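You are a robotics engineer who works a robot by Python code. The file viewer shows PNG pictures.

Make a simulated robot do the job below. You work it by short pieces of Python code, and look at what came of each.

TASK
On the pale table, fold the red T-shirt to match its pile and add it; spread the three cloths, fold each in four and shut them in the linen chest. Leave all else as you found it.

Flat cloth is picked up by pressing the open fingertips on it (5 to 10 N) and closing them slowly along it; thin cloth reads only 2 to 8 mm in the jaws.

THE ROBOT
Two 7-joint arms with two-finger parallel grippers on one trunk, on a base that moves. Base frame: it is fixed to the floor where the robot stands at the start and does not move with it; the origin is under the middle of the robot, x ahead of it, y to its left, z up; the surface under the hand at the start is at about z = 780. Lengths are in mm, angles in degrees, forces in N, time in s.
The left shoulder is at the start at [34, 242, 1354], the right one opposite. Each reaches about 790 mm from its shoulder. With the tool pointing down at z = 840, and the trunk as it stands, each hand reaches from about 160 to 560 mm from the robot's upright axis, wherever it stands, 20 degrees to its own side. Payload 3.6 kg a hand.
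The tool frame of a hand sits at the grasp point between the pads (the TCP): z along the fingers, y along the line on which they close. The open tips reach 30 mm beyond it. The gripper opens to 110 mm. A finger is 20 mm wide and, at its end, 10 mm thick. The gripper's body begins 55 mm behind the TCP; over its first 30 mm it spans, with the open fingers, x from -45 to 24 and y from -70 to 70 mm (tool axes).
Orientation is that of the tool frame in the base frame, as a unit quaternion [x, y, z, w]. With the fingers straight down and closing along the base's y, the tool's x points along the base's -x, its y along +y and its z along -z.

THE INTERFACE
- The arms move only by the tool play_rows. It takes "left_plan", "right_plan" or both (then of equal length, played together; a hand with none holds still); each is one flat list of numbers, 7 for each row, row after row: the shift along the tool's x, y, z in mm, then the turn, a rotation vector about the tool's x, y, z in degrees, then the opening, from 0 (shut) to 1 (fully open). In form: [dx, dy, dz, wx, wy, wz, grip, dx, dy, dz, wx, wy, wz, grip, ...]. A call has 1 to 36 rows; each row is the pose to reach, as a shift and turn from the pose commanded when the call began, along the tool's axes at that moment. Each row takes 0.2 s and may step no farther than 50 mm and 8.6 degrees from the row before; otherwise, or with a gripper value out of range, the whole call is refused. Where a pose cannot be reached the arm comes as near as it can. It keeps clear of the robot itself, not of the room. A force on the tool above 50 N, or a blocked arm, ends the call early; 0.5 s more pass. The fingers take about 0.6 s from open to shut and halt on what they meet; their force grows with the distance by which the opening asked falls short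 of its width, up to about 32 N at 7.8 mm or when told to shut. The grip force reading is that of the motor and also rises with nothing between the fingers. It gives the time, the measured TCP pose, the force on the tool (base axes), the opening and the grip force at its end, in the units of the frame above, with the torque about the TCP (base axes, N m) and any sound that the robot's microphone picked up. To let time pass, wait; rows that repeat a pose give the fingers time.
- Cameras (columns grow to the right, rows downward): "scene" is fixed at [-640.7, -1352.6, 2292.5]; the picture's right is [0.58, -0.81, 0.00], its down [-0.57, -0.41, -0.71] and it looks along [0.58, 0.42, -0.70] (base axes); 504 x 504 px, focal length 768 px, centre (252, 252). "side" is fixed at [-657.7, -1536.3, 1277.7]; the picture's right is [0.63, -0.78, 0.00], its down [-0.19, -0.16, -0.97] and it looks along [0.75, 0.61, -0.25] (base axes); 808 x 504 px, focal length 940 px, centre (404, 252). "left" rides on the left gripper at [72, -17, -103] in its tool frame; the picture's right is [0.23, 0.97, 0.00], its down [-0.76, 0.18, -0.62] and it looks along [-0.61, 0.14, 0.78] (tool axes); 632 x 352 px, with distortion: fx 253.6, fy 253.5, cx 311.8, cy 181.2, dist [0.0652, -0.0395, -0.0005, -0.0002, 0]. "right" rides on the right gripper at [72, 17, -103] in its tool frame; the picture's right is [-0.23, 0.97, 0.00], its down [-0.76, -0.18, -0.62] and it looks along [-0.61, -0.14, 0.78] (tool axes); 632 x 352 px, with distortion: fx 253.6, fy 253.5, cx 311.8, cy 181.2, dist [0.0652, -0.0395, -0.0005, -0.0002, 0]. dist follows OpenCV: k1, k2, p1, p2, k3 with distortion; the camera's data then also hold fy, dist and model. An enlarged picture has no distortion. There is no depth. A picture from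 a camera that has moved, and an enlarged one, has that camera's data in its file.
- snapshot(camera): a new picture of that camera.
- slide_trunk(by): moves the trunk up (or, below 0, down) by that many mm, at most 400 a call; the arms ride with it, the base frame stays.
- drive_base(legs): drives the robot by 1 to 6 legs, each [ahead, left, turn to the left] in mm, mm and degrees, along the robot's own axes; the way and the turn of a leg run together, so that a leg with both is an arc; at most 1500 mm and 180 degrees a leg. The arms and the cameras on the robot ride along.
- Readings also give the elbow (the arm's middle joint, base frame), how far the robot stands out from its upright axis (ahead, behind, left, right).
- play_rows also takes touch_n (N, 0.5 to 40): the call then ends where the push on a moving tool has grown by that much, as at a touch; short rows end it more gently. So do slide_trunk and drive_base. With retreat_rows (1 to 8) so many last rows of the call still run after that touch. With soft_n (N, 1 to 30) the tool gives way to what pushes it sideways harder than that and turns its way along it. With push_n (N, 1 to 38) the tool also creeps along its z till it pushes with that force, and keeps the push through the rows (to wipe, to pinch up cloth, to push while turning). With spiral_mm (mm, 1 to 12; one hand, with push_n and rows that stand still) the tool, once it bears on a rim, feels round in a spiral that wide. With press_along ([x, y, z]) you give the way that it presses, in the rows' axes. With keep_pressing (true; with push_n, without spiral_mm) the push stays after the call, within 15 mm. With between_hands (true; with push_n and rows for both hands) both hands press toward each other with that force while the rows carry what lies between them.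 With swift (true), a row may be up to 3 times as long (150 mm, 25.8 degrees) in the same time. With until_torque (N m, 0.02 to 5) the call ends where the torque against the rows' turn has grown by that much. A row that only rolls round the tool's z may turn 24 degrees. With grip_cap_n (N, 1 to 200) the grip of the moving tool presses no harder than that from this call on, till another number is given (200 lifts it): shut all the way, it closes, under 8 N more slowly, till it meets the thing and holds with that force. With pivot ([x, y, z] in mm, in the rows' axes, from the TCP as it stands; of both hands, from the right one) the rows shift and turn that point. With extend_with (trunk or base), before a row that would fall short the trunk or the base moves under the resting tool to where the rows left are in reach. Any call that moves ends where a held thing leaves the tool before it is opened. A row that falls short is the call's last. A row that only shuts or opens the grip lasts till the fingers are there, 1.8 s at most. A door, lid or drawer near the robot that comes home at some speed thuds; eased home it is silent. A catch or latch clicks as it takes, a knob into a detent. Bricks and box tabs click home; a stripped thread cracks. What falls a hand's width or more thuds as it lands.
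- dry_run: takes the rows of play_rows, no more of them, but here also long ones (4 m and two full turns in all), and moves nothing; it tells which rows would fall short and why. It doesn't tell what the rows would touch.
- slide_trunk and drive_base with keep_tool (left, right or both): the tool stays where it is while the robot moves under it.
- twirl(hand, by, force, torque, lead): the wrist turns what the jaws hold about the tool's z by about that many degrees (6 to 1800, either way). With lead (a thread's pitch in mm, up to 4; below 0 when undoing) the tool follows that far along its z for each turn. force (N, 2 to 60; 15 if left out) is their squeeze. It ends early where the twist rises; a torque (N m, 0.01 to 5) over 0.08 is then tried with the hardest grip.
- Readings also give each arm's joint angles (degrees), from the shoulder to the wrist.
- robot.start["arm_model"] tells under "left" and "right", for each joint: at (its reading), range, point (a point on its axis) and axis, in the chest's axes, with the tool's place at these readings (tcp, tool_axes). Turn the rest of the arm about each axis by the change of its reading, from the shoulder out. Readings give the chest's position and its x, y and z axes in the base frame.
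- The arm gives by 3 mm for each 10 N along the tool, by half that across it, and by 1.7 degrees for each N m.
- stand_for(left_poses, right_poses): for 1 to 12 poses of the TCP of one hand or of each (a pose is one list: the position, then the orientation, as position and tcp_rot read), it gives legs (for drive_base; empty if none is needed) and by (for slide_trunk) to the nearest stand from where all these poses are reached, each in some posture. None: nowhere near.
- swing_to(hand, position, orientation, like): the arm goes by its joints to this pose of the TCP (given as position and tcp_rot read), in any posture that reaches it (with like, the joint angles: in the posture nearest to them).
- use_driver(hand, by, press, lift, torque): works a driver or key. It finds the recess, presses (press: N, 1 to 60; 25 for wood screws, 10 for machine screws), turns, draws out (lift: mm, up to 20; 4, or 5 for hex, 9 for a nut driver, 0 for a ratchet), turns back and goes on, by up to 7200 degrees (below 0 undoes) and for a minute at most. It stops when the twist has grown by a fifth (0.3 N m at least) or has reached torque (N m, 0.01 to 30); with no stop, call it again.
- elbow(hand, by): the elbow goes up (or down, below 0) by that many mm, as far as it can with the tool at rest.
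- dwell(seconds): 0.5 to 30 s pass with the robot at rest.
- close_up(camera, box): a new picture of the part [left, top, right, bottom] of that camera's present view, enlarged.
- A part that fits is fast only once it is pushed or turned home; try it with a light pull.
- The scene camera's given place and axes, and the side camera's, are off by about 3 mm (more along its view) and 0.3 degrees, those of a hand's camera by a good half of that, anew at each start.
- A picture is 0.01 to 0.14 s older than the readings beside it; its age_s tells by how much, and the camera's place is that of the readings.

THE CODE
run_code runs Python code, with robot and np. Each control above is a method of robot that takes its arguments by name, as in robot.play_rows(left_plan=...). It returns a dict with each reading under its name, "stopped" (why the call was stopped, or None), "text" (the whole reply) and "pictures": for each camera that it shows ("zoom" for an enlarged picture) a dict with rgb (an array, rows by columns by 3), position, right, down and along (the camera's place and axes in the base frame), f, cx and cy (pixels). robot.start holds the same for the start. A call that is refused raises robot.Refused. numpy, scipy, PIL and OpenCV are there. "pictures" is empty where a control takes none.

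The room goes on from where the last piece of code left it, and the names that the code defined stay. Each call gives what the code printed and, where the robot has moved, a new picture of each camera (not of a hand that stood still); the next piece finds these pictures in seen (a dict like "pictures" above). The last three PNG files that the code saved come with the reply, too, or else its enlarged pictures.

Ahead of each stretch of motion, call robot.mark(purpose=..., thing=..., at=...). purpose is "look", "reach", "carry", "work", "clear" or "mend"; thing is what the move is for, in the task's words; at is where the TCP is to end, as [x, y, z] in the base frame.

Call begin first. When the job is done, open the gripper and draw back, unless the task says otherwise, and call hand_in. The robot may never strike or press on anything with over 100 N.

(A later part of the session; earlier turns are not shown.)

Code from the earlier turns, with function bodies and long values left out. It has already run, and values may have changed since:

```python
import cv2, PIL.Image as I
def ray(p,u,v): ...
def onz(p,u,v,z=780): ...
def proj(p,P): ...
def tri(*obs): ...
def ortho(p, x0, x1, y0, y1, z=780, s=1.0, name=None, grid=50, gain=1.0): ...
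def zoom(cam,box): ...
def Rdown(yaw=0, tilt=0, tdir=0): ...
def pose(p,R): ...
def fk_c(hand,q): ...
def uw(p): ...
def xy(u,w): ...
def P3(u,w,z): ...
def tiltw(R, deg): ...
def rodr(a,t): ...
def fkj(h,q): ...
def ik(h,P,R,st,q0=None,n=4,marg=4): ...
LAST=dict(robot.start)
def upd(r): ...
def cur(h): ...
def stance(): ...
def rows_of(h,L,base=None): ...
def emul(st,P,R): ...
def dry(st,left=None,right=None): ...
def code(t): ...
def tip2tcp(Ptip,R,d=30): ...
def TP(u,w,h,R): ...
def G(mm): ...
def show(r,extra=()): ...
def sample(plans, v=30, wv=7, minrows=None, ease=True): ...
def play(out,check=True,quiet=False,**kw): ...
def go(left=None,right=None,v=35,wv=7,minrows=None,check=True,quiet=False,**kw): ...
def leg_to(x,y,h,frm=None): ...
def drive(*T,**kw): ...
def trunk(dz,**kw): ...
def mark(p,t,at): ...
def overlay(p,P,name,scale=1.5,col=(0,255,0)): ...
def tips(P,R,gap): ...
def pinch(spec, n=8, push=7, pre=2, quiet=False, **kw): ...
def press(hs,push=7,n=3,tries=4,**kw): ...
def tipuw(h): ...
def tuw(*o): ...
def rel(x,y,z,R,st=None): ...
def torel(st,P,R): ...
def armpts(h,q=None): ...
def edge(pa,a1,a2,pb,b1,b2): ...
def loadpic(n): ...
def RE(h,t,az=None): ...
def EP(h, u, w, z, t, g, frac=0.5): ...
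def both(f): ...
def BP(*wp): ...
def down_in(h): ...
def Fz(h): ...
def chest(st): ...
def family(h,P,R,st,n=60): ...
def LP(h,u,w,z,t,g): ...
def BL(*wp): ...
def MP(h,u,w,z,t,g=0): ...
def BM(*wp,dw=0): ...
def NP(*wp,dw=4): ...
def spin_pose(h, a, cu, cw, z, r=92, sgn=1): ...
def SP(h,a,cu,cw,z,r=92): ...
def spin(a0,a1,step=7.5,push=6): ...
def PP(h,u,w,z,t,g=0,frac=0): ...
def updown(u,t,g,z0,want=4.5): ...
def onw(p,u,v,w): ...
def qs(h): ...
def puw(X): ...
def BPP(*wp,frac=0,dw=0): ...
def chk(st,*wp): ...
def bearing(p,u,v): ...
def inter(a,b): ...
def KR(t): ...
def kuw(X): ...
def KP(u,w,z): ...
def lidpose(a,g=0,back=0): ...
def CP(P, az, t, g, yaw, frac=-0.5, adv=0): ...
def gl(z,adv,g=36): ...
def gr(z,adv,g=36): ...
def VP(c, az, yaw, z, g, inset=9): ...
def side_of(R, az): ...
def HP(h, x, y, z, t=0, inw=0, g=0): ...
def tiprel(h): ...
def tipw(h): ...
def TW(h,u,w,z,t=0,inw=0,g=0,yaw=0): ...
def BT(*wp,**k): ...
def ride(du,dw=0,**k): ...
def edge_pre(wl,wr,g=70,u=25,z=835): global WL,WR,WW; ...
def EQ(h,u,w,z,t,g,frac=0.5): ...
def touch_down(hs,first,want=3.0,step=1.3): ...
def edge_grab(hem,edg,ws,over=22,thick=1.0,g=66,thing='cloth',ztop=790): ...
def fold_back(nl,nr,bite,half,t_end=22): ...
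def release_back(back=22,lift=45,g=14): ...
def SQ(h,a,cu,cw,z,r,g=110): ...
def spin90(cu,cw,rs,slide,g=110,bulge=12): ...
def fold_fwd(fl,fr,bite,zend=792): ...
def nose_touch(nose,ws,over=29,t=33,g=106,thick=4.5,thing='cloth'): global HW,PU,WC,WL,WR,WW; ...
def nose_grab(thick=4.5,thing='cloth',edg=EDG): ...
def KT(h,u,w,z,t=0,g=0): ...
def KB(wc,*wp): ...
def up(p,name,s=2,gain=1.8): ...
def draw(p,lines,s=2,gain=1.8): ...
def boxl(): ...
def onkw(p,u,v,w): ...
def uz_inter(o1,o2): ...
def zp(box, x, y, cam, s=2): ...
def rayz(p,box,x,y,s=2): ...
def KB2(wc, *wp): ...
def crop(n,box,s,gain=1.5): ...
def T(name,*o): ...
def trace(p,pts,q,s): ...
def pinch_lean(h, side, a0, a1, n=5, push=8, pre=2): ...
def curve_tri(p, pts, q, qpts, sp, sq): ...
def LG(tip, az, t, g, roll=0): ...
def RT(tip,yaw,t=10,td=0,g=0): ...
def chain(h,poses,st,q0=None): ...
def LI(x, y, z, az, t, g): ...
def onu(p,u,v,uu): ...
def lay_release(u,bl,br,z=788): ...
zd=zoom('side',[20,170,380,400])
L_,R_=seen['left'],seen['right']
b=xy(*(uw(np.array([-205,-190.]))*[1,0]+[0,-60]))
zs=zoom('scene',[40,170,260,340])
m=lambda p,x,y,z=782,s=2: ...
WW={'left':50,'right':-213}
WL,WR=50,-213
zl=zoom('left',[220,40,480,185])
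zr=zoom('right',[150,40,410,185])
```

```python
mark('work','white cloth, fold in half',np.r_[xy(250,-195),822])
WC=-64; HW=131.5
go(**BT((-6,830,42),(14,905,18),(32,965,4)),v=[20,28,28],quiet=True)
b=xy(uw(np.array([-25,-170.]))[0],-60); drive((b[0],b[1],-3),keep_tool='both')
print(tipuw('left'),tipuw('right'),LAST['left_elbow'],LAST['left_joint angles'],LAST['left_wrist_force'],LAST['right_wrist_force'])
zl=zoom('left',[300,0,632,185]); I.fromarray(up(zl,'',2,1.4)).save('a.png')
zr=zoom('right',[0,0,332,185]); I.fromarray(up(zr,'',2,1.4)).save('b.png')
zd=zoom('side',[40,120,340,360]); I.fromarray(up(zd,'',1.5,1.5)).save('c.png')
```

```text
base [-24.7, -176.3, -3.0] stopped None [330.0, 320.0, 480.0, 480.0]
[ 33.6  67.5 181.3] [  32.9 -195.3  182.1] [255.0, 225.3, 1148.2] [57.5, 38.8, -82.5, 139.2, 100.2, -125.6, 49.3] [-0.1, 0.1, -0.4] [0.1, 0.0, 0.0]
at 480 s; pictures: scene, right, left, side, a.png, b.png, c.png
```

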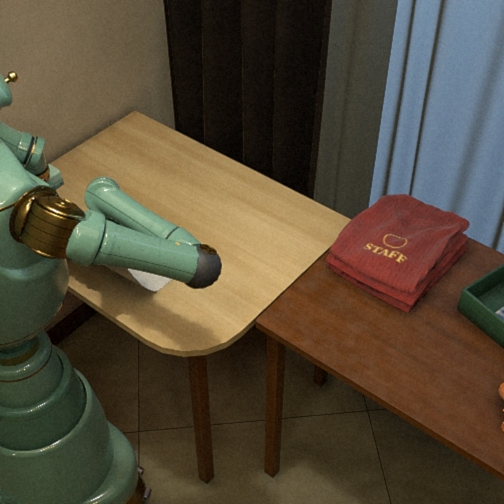

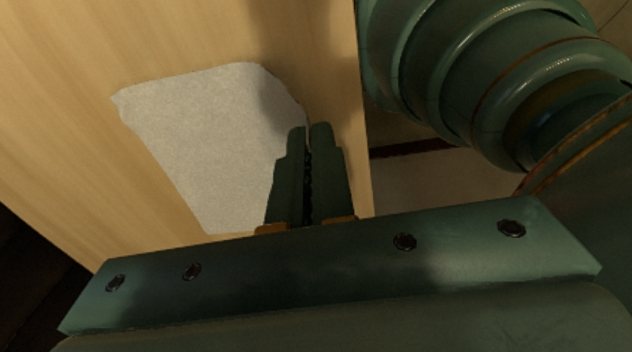

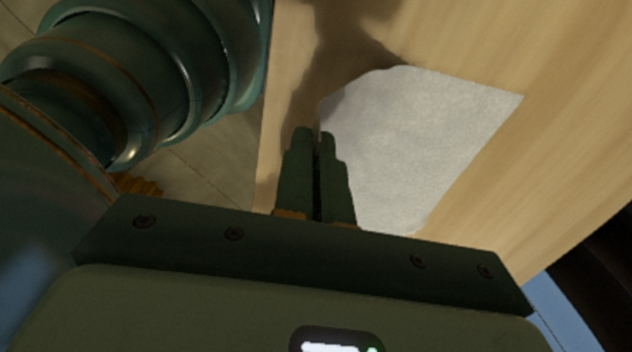

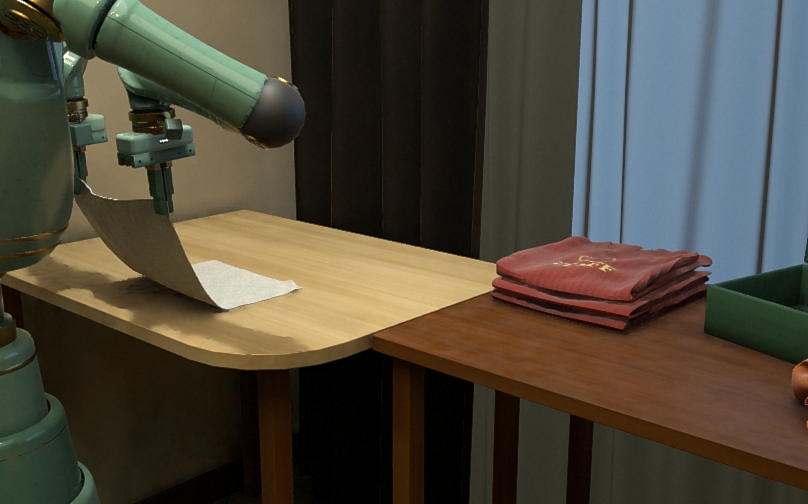

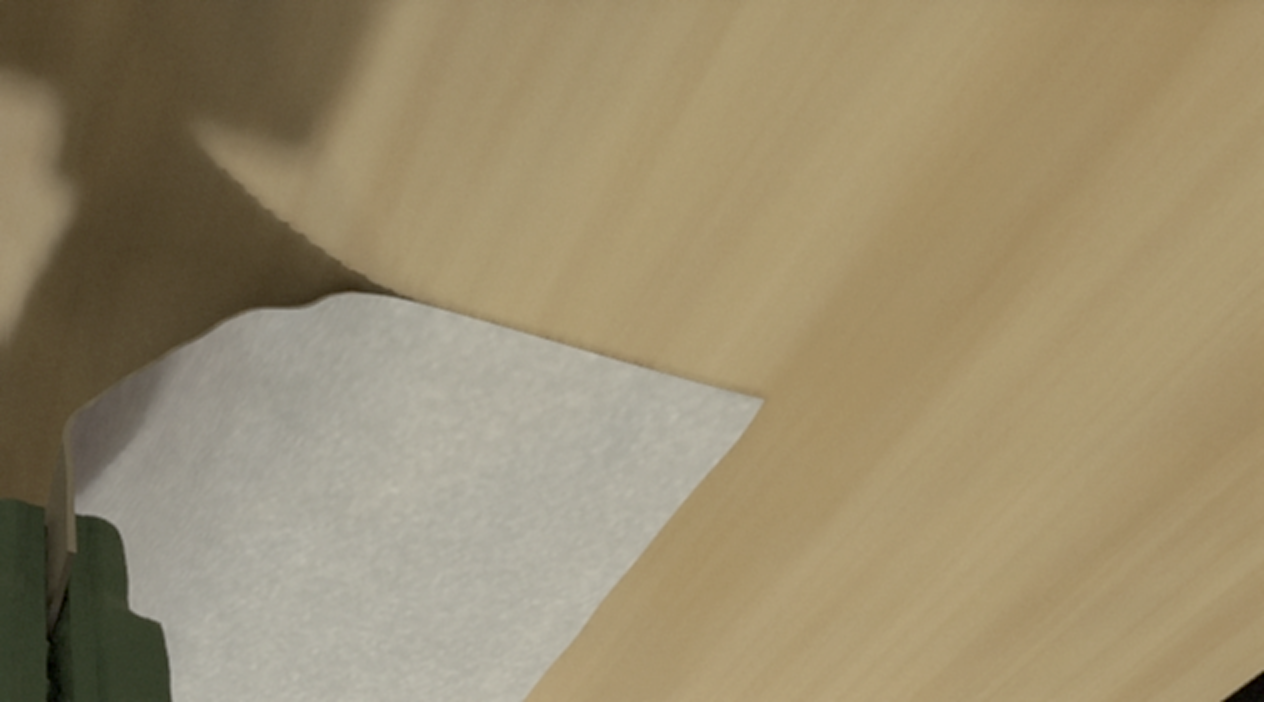

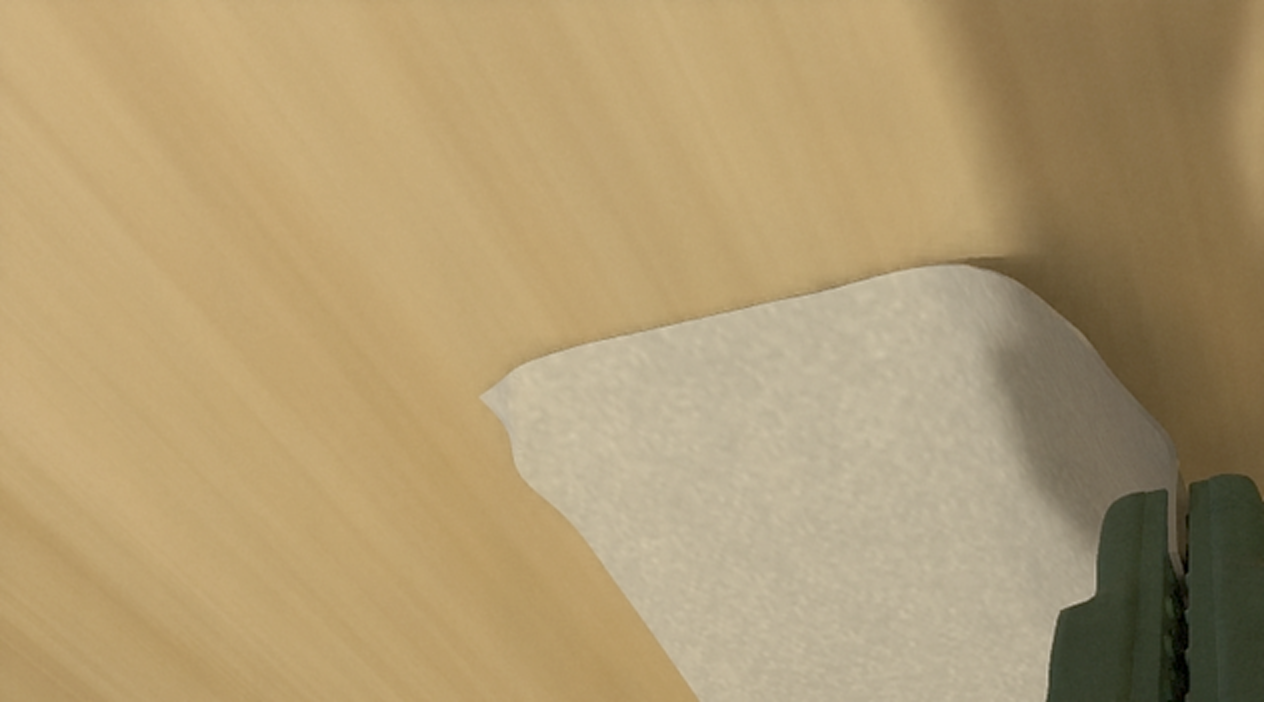

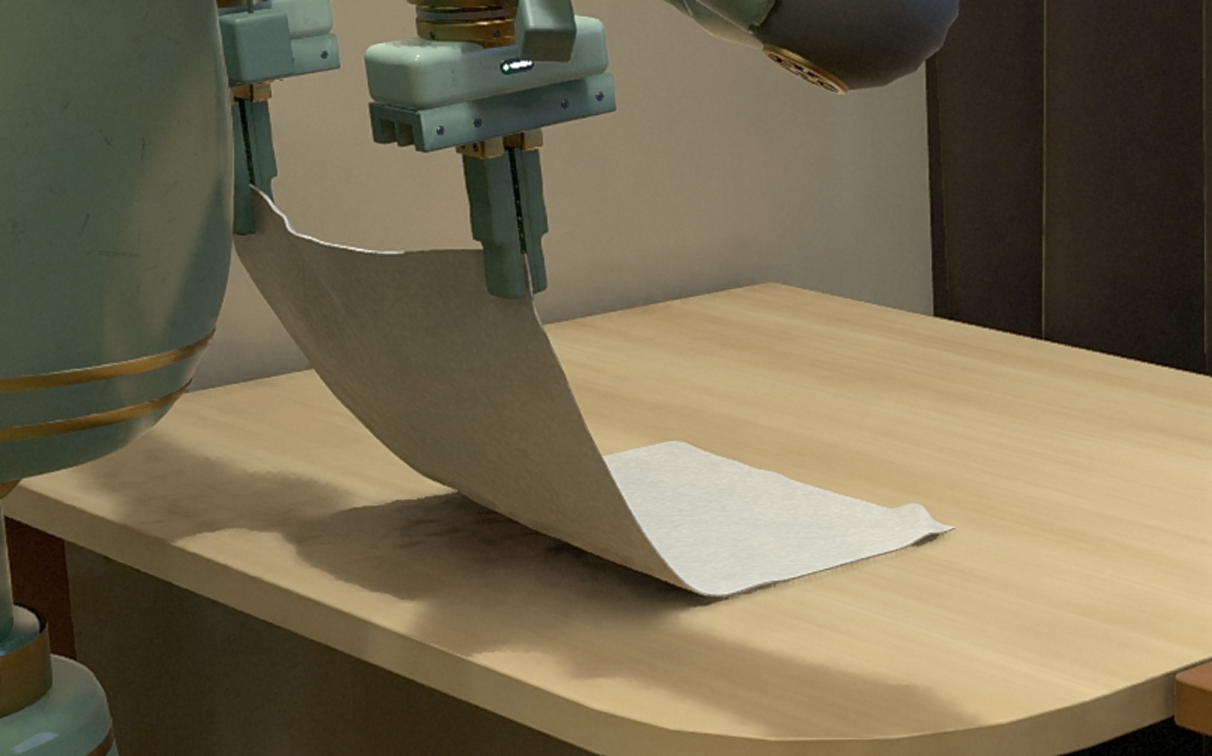

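```python
print('far L',m(zl,764,400),'side L',m(zl,410,298),'hem',m(zl,525,700))
print('far R',m(zr,480,397,785),'side R',m(zr,900,271),m(zr,560,350),'hem',m(zr,698,700),m(zr,590,545))
print('side cam',m(zd,955,528,785,1.5),m(zd,675,441,782,1.5))
```

```text
far L [327.   81.9] side L [172.4  86.6] hem [319.9 -71.9]
far R [ 316.3 -203.8] side R [ 141.9 -211.2] [ 276.3 -212.3] hem [320.2 -52.5] [ 318.1 -138.1]
side cam [ 318.7 -198.2] [337.9  95.9]
at 480 s; pictures: none, as the robot has not moved
```

```python
def fold_arc(fl,fr,bite,half,zend=791):
    wc=(fl[1]+fr[1])/2; pl={}
    for h,s,f in(('left',1,fl),('right',-1,fr)):
        u=f[0]-bite; w=wc+s*HW; u0,w0,h0=tipuw(h); L=half-bite; c=u-L
        wp=[(c+10,min(h0-8,L-14),2),(c+0.55*L,0.70*L,0),(c+0.86*L,0.30*L,-3),(u-5,zend-783+10,-4),(u,zend-783,-4)]
        pl[h]=[TW(h,a,w0+(w-w0)*min(1,(i+1)/2),783+b,t) for i,(a,b,t) in enumerate(wp) if a>u0+10]
    rl={h:[TW(h,f[0]-bite+9,wc+s*HW,zend+0,0,0,16),TW(h,f[0]+12,wc+s*HW,zend+0,10,0,16),TW(h,f[0]+4,wc+s*HW,zend+55,12,0,40)] for h,s,f in(('left',1,fl),('right',-1,fr))}
    return pl,rl
pl,rl=fold_arc((324,84),(318,-211),22,207)
print(dry(None,**{h:pl[h]+rl[h] for h in pl}))
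go(**pl,v=[30,34,30,20,10])
zl=zoom('left',[120,20,420,187]); I.fromarray(up(zl,'',2,1.4)).save('a.png')
zr=zoom('right',[210,20,510,187]); I.fromarray(up(zr,'',2,1.4)).save('b.png')
zd=zoom('side',[90,190,350,350]); I.fromarray(up(zd,'',1.5,1.5)).save('c.png')
```

```text
every row is in reach
t=483.8 stopped=None
  left p=[520.4, -75.6, 822.3] F=[0.5, 0.0, 2.8] gap=1.9 gf=32.2
  right p=[500.0, -337.9, 820.8] F=[0.1, -0.2, 0.7] gap=1.9 gf=32.5
  left joints allow a turn about the tool's z of: [130.0, -210.0] | right joints allow a turn about the tool's z of: [210.0, -130.0]
at 484 s; pictures: scene, right, left, side, a.png, b.png, c.png
```

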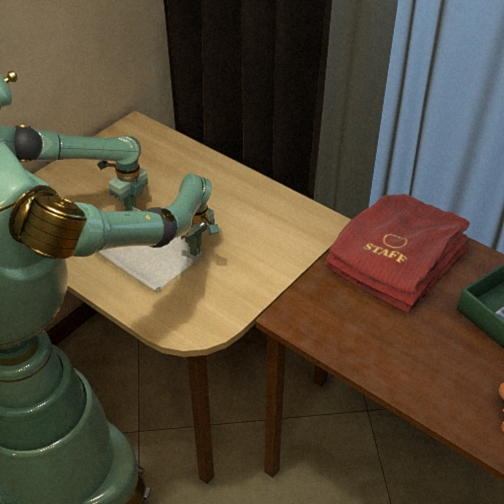

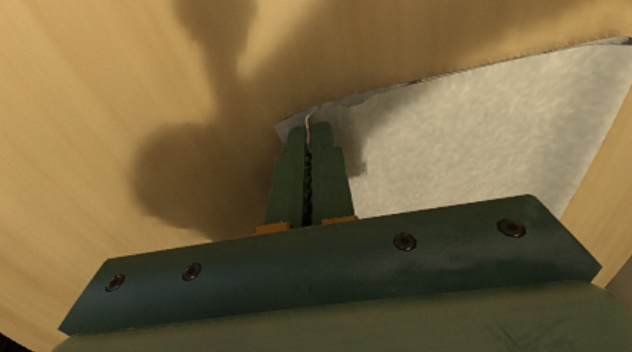

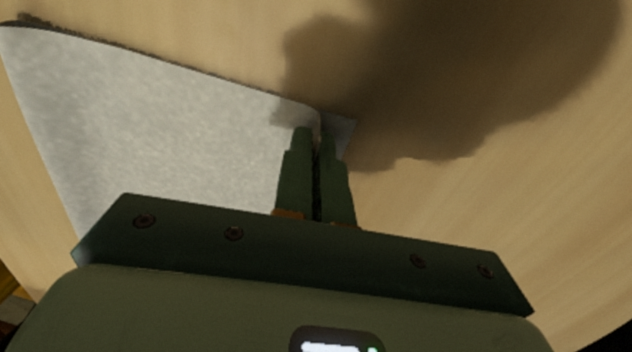

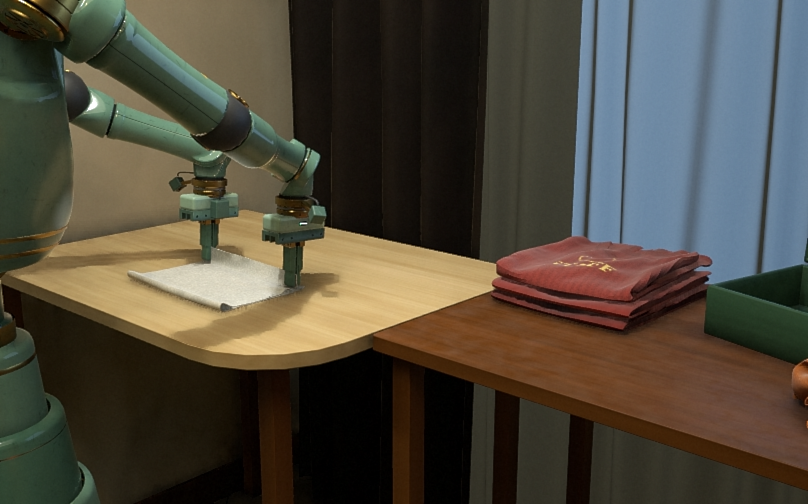

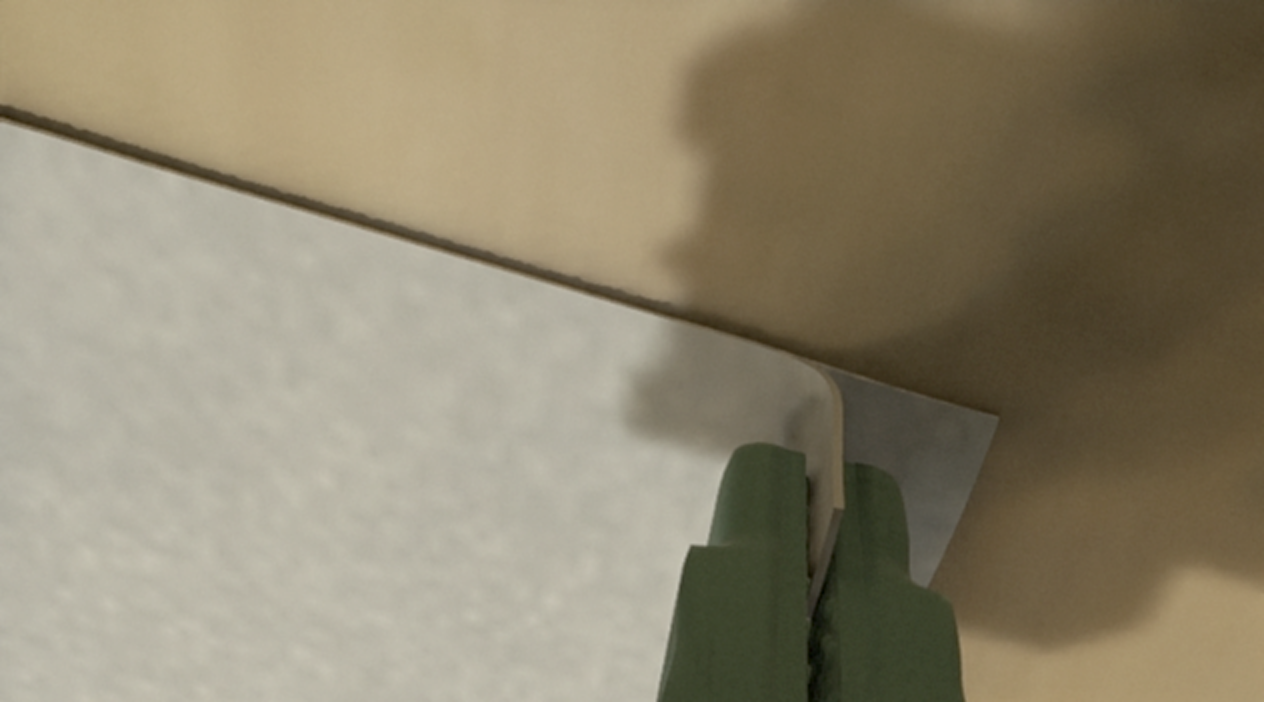

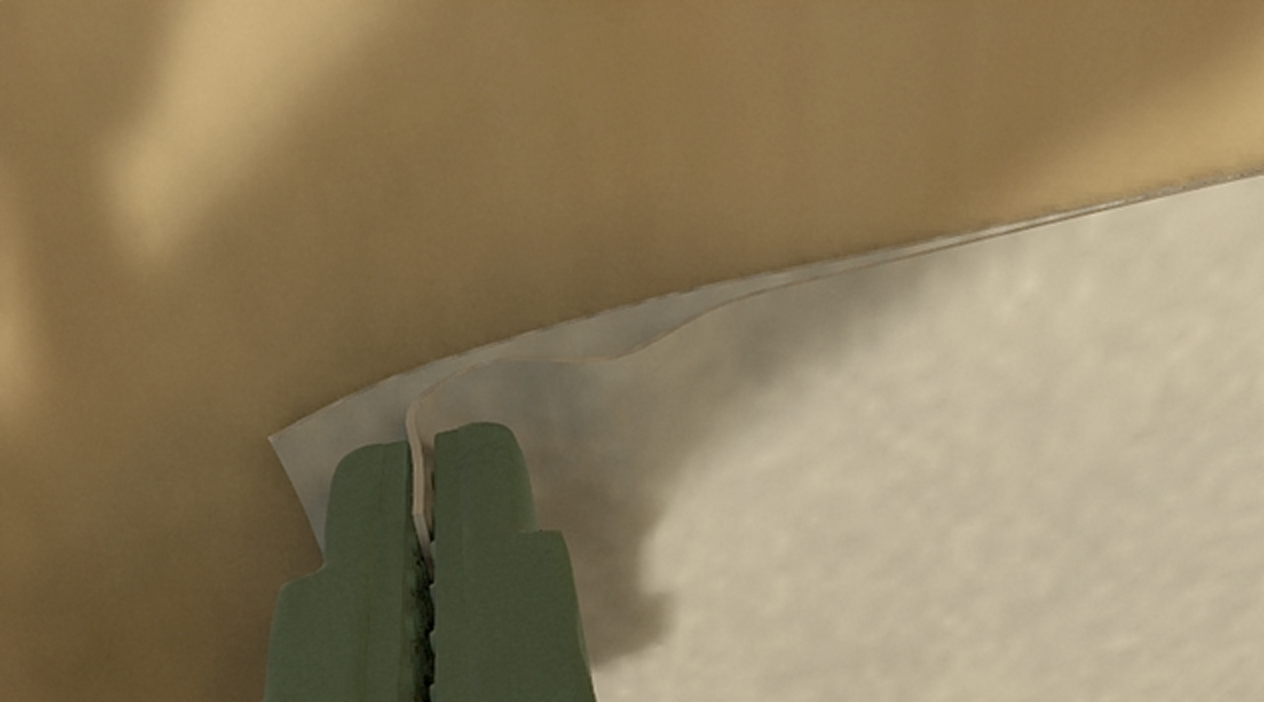

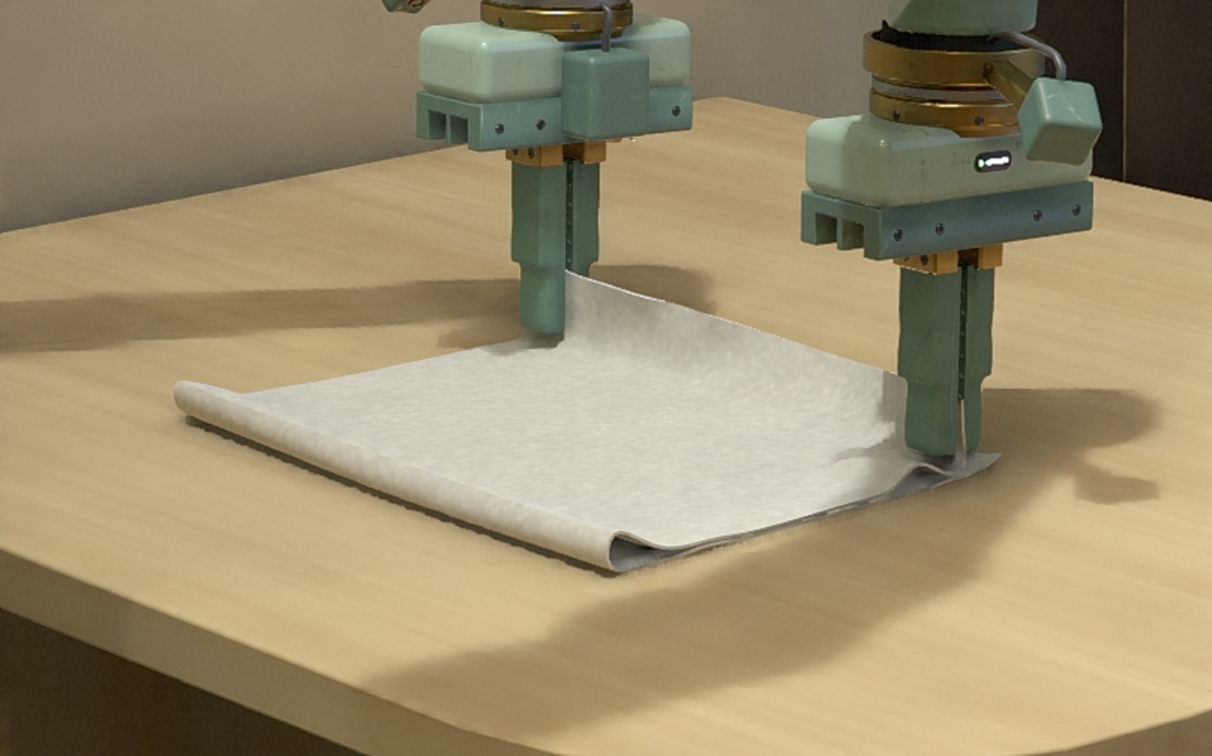

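```python
mark('clear','white cloth',rl['right'][-1][0])
go(**rl,v=[8,16,26],minrows=[2,1.5,1])
zl=zoom('left',[0,0,400,222]); I.fromarray(up(zl,'',2,1.4)).save('a.png')
zr=zoom('right',[232,0,632,222]); I.fromarray(up(zr,'',2,1.4)).save('b.png')
zd=zoom('side',[90,190,350,350]); I.fromarray(up(zd,'',1.5,1.5)).save('c.png')
```

```text
t=485.7 stopped=None
  left p=[536.7, -76.5, 873.5] F=[0.4, -0.6, -0.2] gap=40.0 gf=0.1
  right p=[517.1, -338.4, 875.1] F=[0.1, -0.5, -0.5] gap=40.0 gf=0.0
  left joints allow a turn about the tool's z of: [150.0, -220.0] | right joints allow a turn about the tool's z of: [220.0, -150.0]
at 486 s; pictures: scene, right, left, side, a.png, b.png, c.png
```

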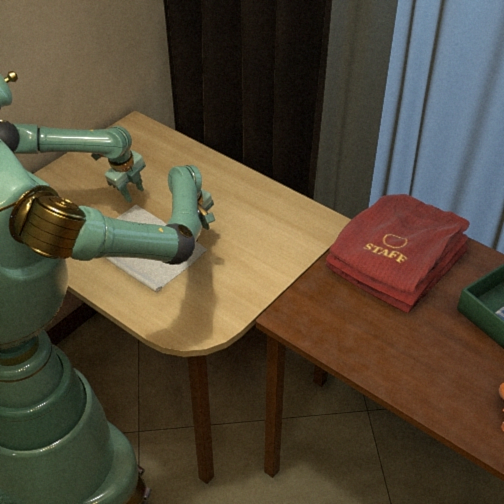

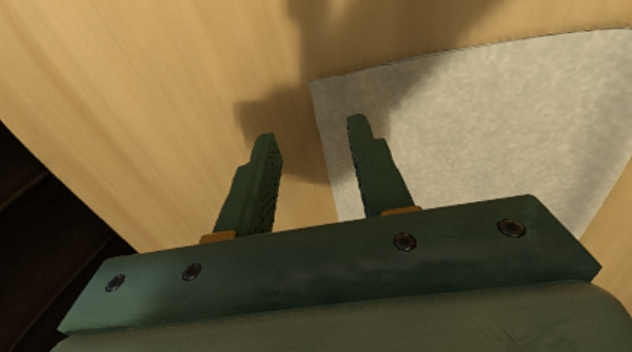

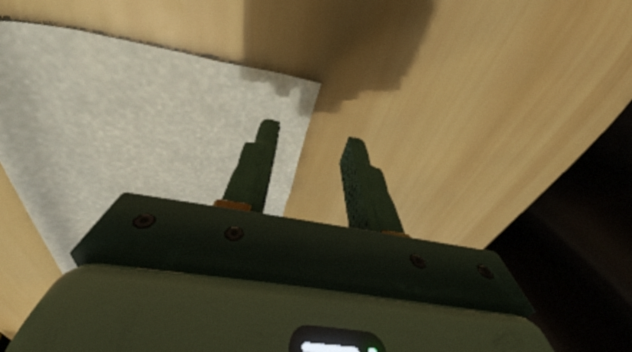

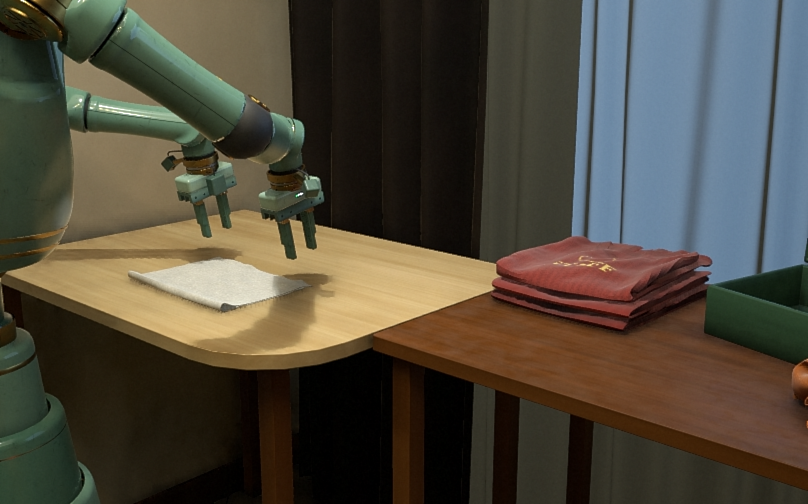

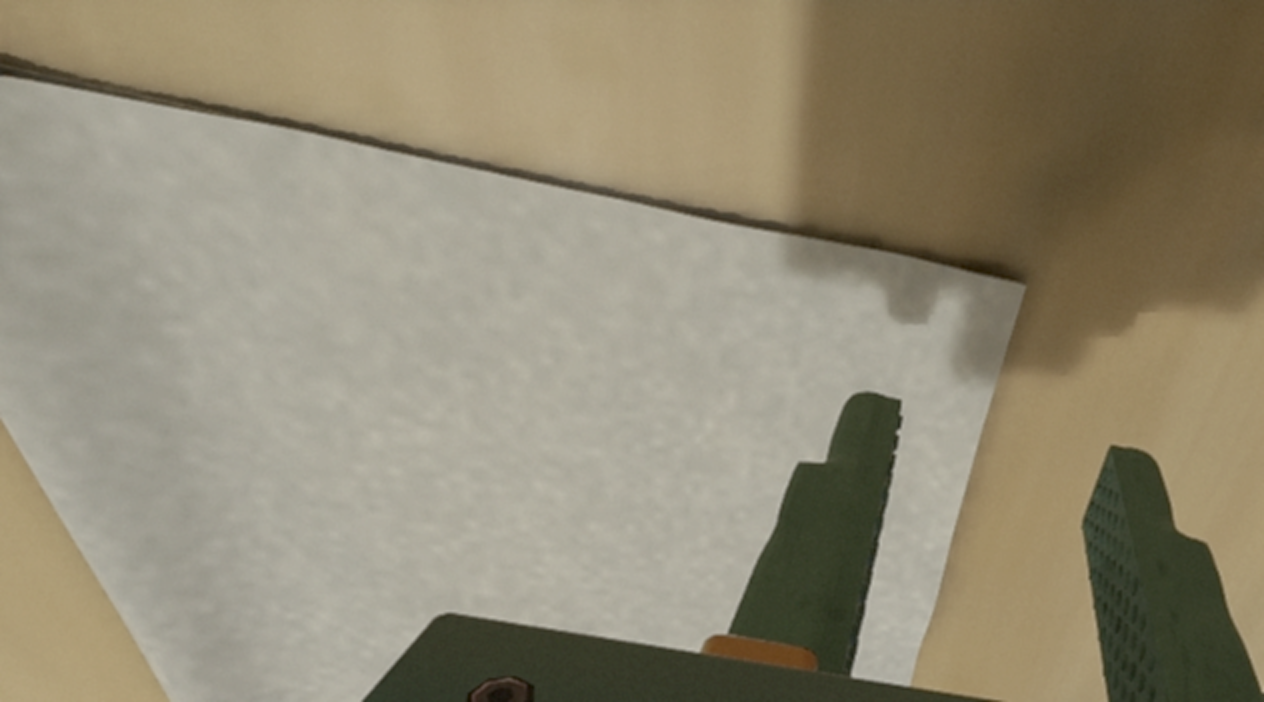

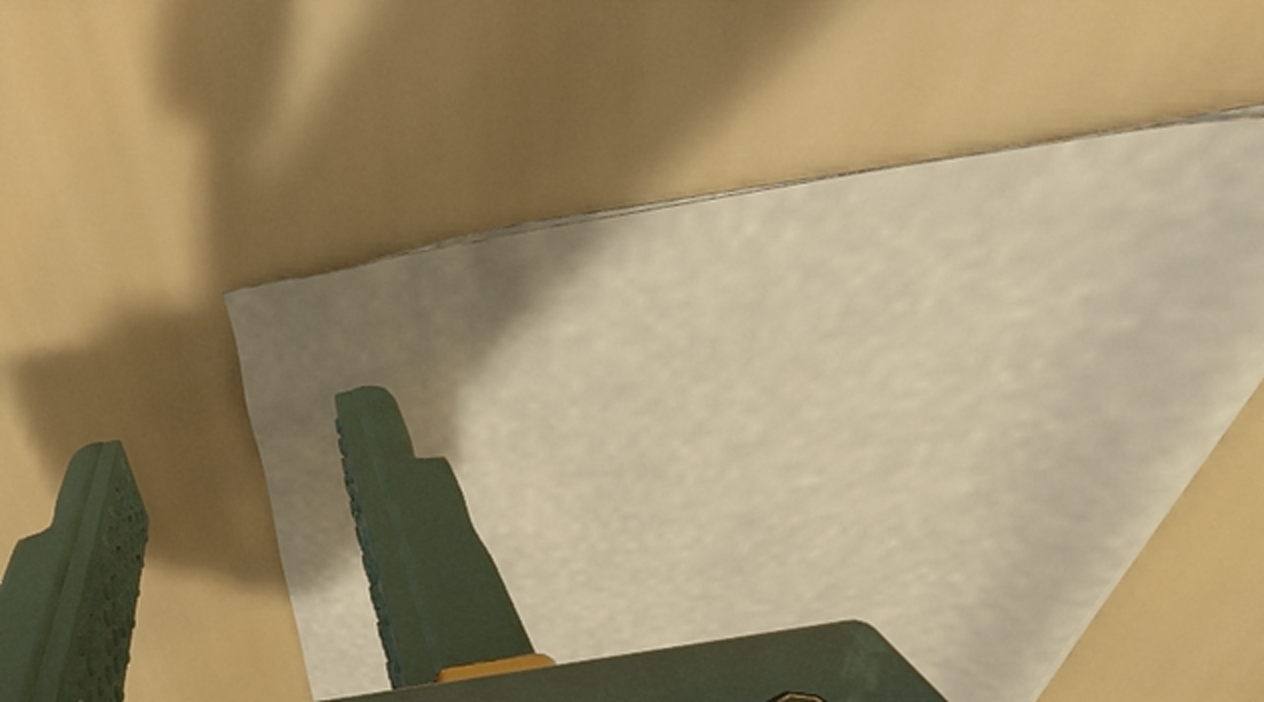

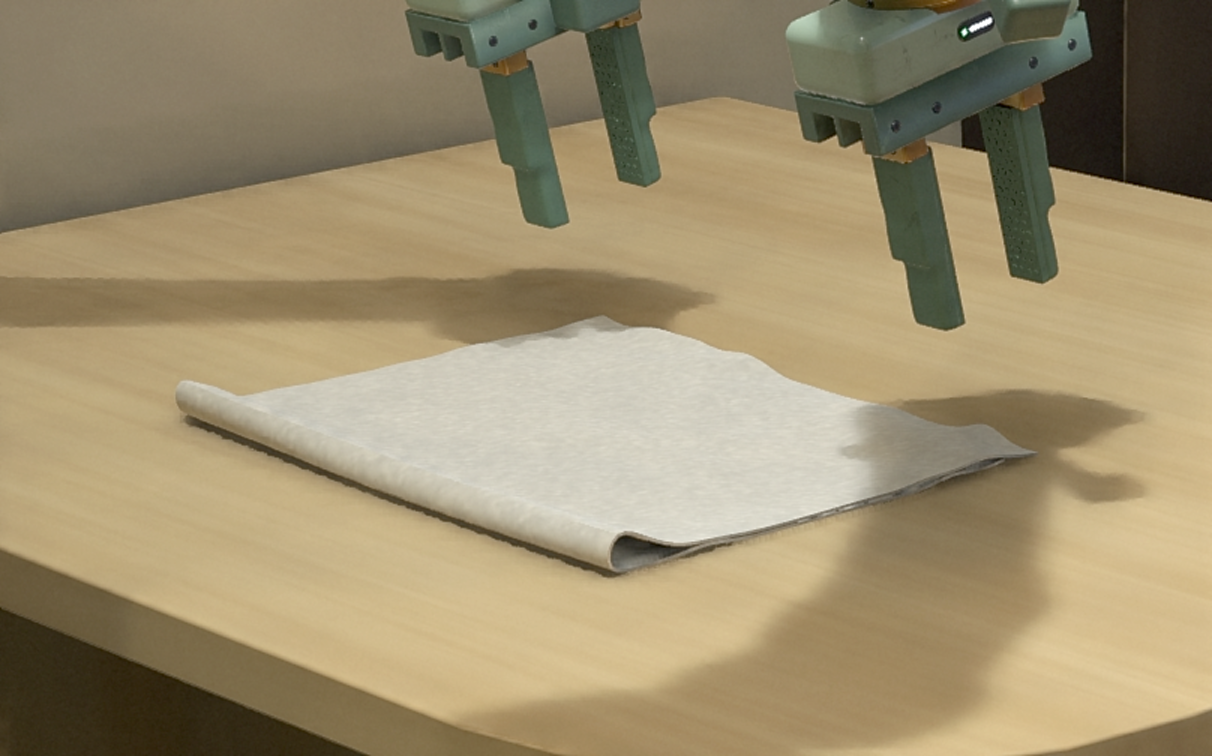

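```python
print('L',m(zl,1025,285,784),m(zl,300,128,784),m(zl,80,620,792),'R',m(zr,226,294,785),m(zr,1000,150,784),m(zr,1150,540,792))
cu,cw=228,-63
mark('reach','white cloth',SQ('right',90,cu,cw,785,95)[0])
go(**{h:[SQ(h,90,cu+30,cw,828,104,95),SQ(h,90,cu,cw,800,95),SQ(h,90,cu,cw,785,95)] for h in WW},v=[26,22,10],minrows=[2,2,1],quiet=True)
press(list(WW),5,3)
zd=zoom('side',[90,190,350,350]); I.fromarray(up(zd,'',1.5,1.5)).save('c.png')
```

```text
L [345.1  81.3] [198.6  87.6] [124.7 -34.7] R [ 332.8 -208.5] [ 175.3 -209.8] [ 121.6 -116.9]
press [('left', 813.7, [0.6, 0.9, 5.3]), ('right', 813.3, [1.6, -0.8, 5.9])] 488.6
at 489 s; pictures: scene, right, left, side, c.png
```

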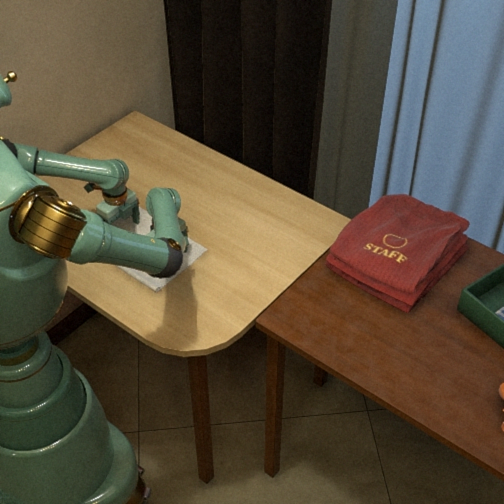

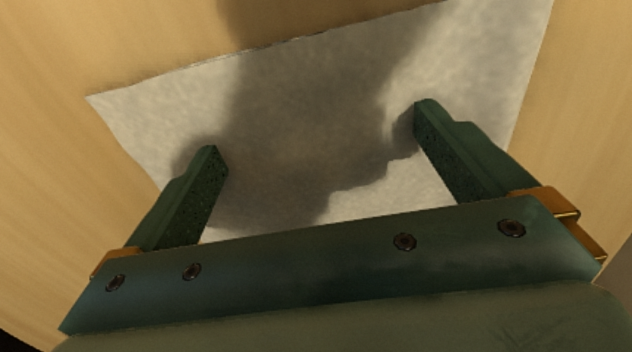

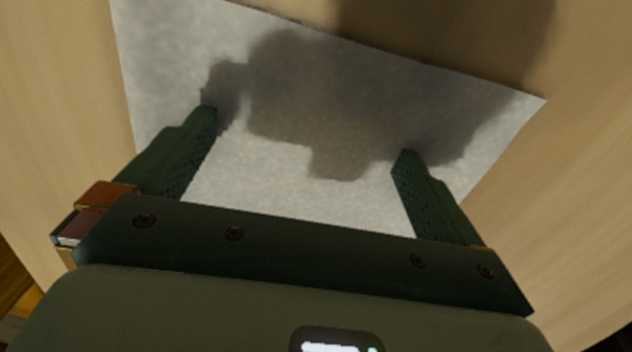

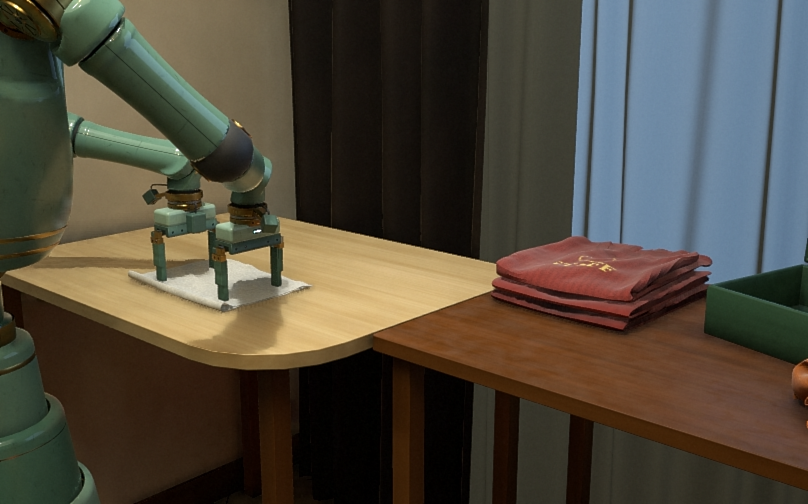

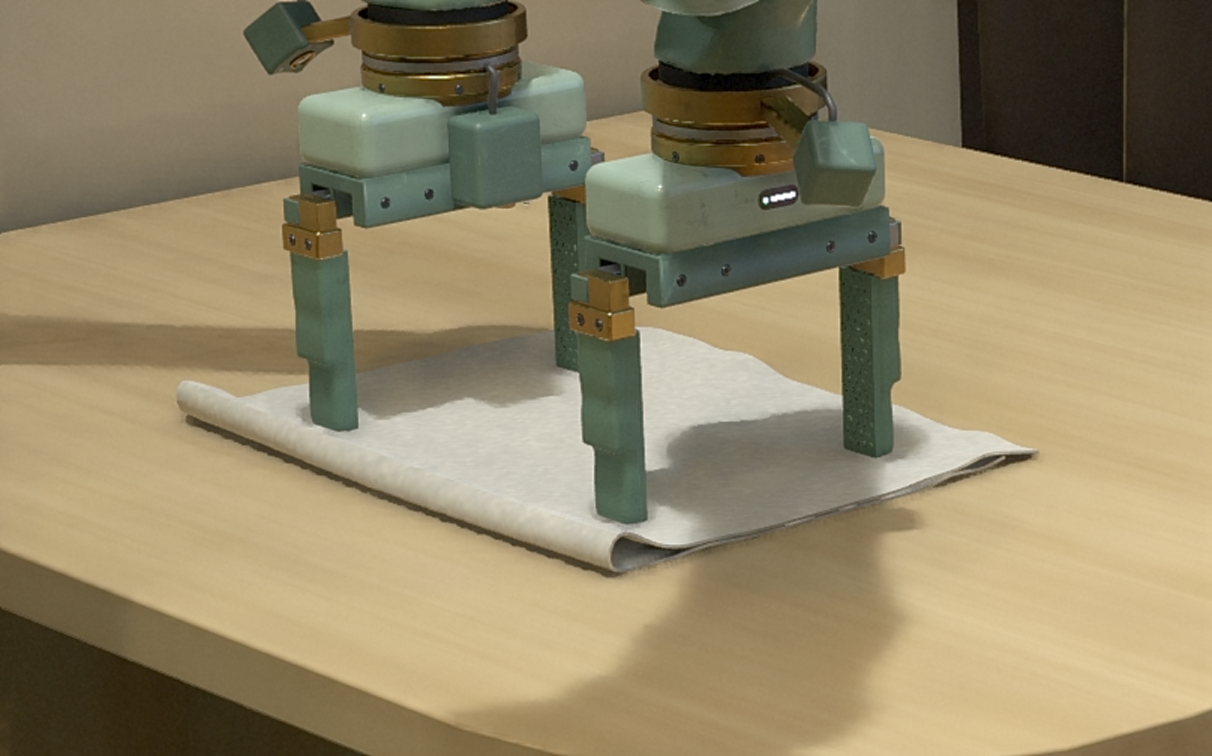

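```python
def spin_slide(cu,cw,rs,slide,total=90,dw=0,n=14,g=110):
    out={}
    for h in WW:
        z=cur(h)[0][2]-30
        f=np.r_[0.03,np.linspace(0.09,0.97,n-1),1.0]
        out[h]=[SQ(h,90+total*x,cu-slide*x**2,cw+dw*x,z,rs,g) for x in f]
    return play(out,push_n=5)
mark('work','white cloth, turn a quarter',SQ('right',181,152,cw,783,95)[0])
spin_slide(cu,cw,95,75,91,dw=8)
print(LAST['left_elbow'],LAST['left_joint angles'],LAST['right_joint angles'])
zd=zoom('side',[40,190,340,370]); I.fromarray(up(zd,'',1.5,1.5)).save('c.png')
```

```text
t=492.0 stopped=None
  left p=[267.7, -186.6, 812.7] F=[1.1, 1.6, 6.5] gap=109.9 gf=0.0
  right p=[457.3, -194.2, 813.5] F=[1.0, -1.5, 5.6] gap=109.9 gf=0.0
  left joints allow a turn about the tool's z of: [290.0, -80.0] | right joints allow a turn about the tool's z of: [290.0, -60.0]
[157.8, 80.9, 1013.0] [24.9, 9.4, -67.1, 93.6, 60.9, -114.2, 105.3] [54.0, -7.0, -74.5, 39.9, 73.6, -85.6, -108.2]
at 492 s; pictures: scene, right, left, side, c.png
```

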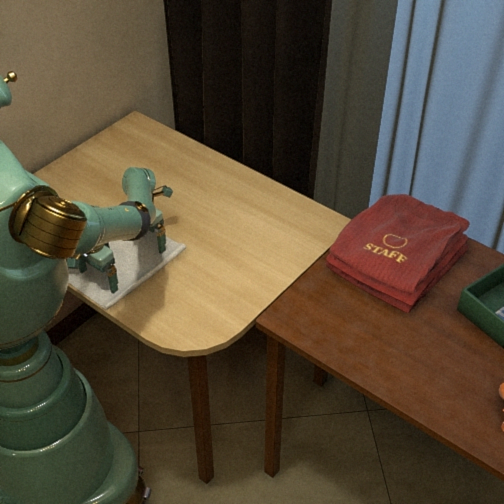

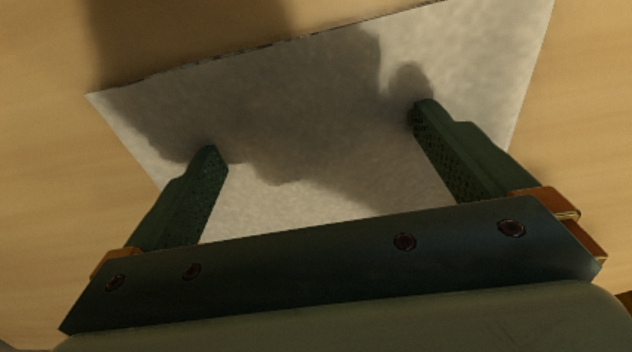

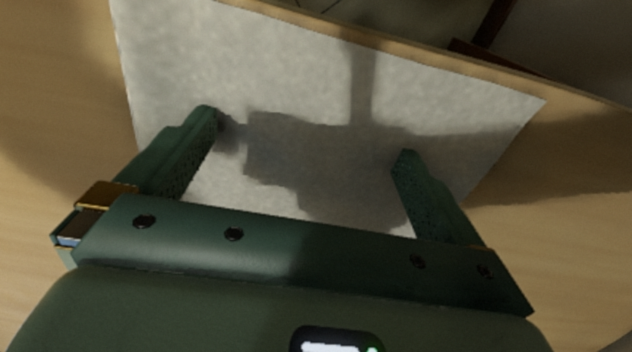

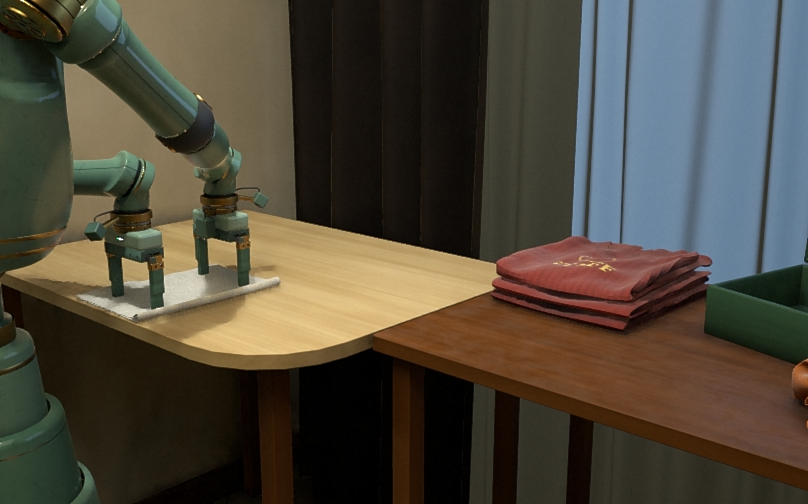

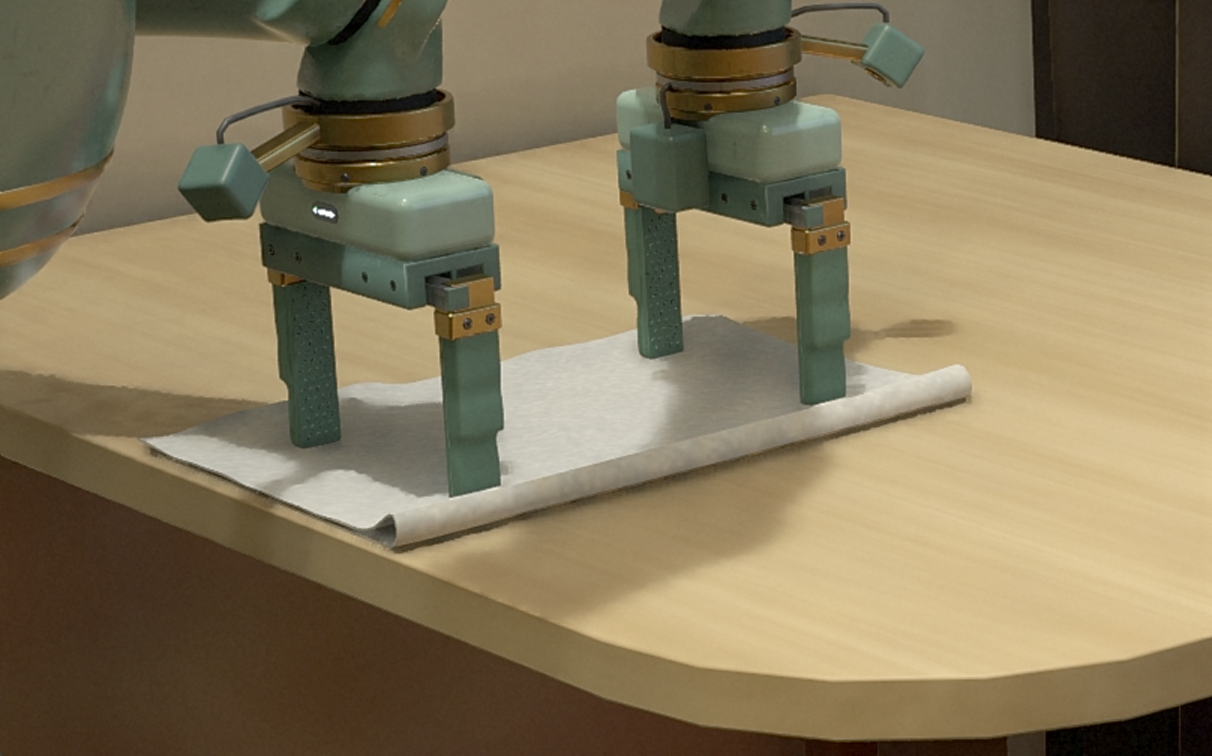

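```python
mark('reach','white cloth, near corners',EQ('right',25,-139,790,50,66)[0])
go(**{h:[SQ(h,181,153,-55,812,95,110),SQ(h,160,165,-55,850,95,95),SQ(h,125,195,-55,868,95,80),SQ(h,90,235,-57,875,88,66)] for h in WW},v=[16,30,34,34],wv=7.8,quiet=True)
b=xy(uw(np.array([-205,-170.]))[0],-57); drive((b[0],b[1],-3))
edge_pre(24,-139,g=66,u=22,z=830)
print(LAST['left_elbow'],LAST['left_joint angles'])
zl=zoom('left',[220,20,480,165]); I.fromarray(up(zl,'',2,1.4)).save('a.png')
zr=zoom('right',[150,20,410,165]); I.fromarray(up(zr,'',2,1.4)).save('b.png')
```

```text
base [-201.4, -162.4, -3.2] stopped None [520.0, 280.0, 380.0, 380.0]
[-24.0, 174.1, 1027.0] [25.8, 24.6, -80.5, 98.6, -0.2, -85.3, 23.8]
at 500 s; pictures: scene, right, left, side, a.png, b.png
```

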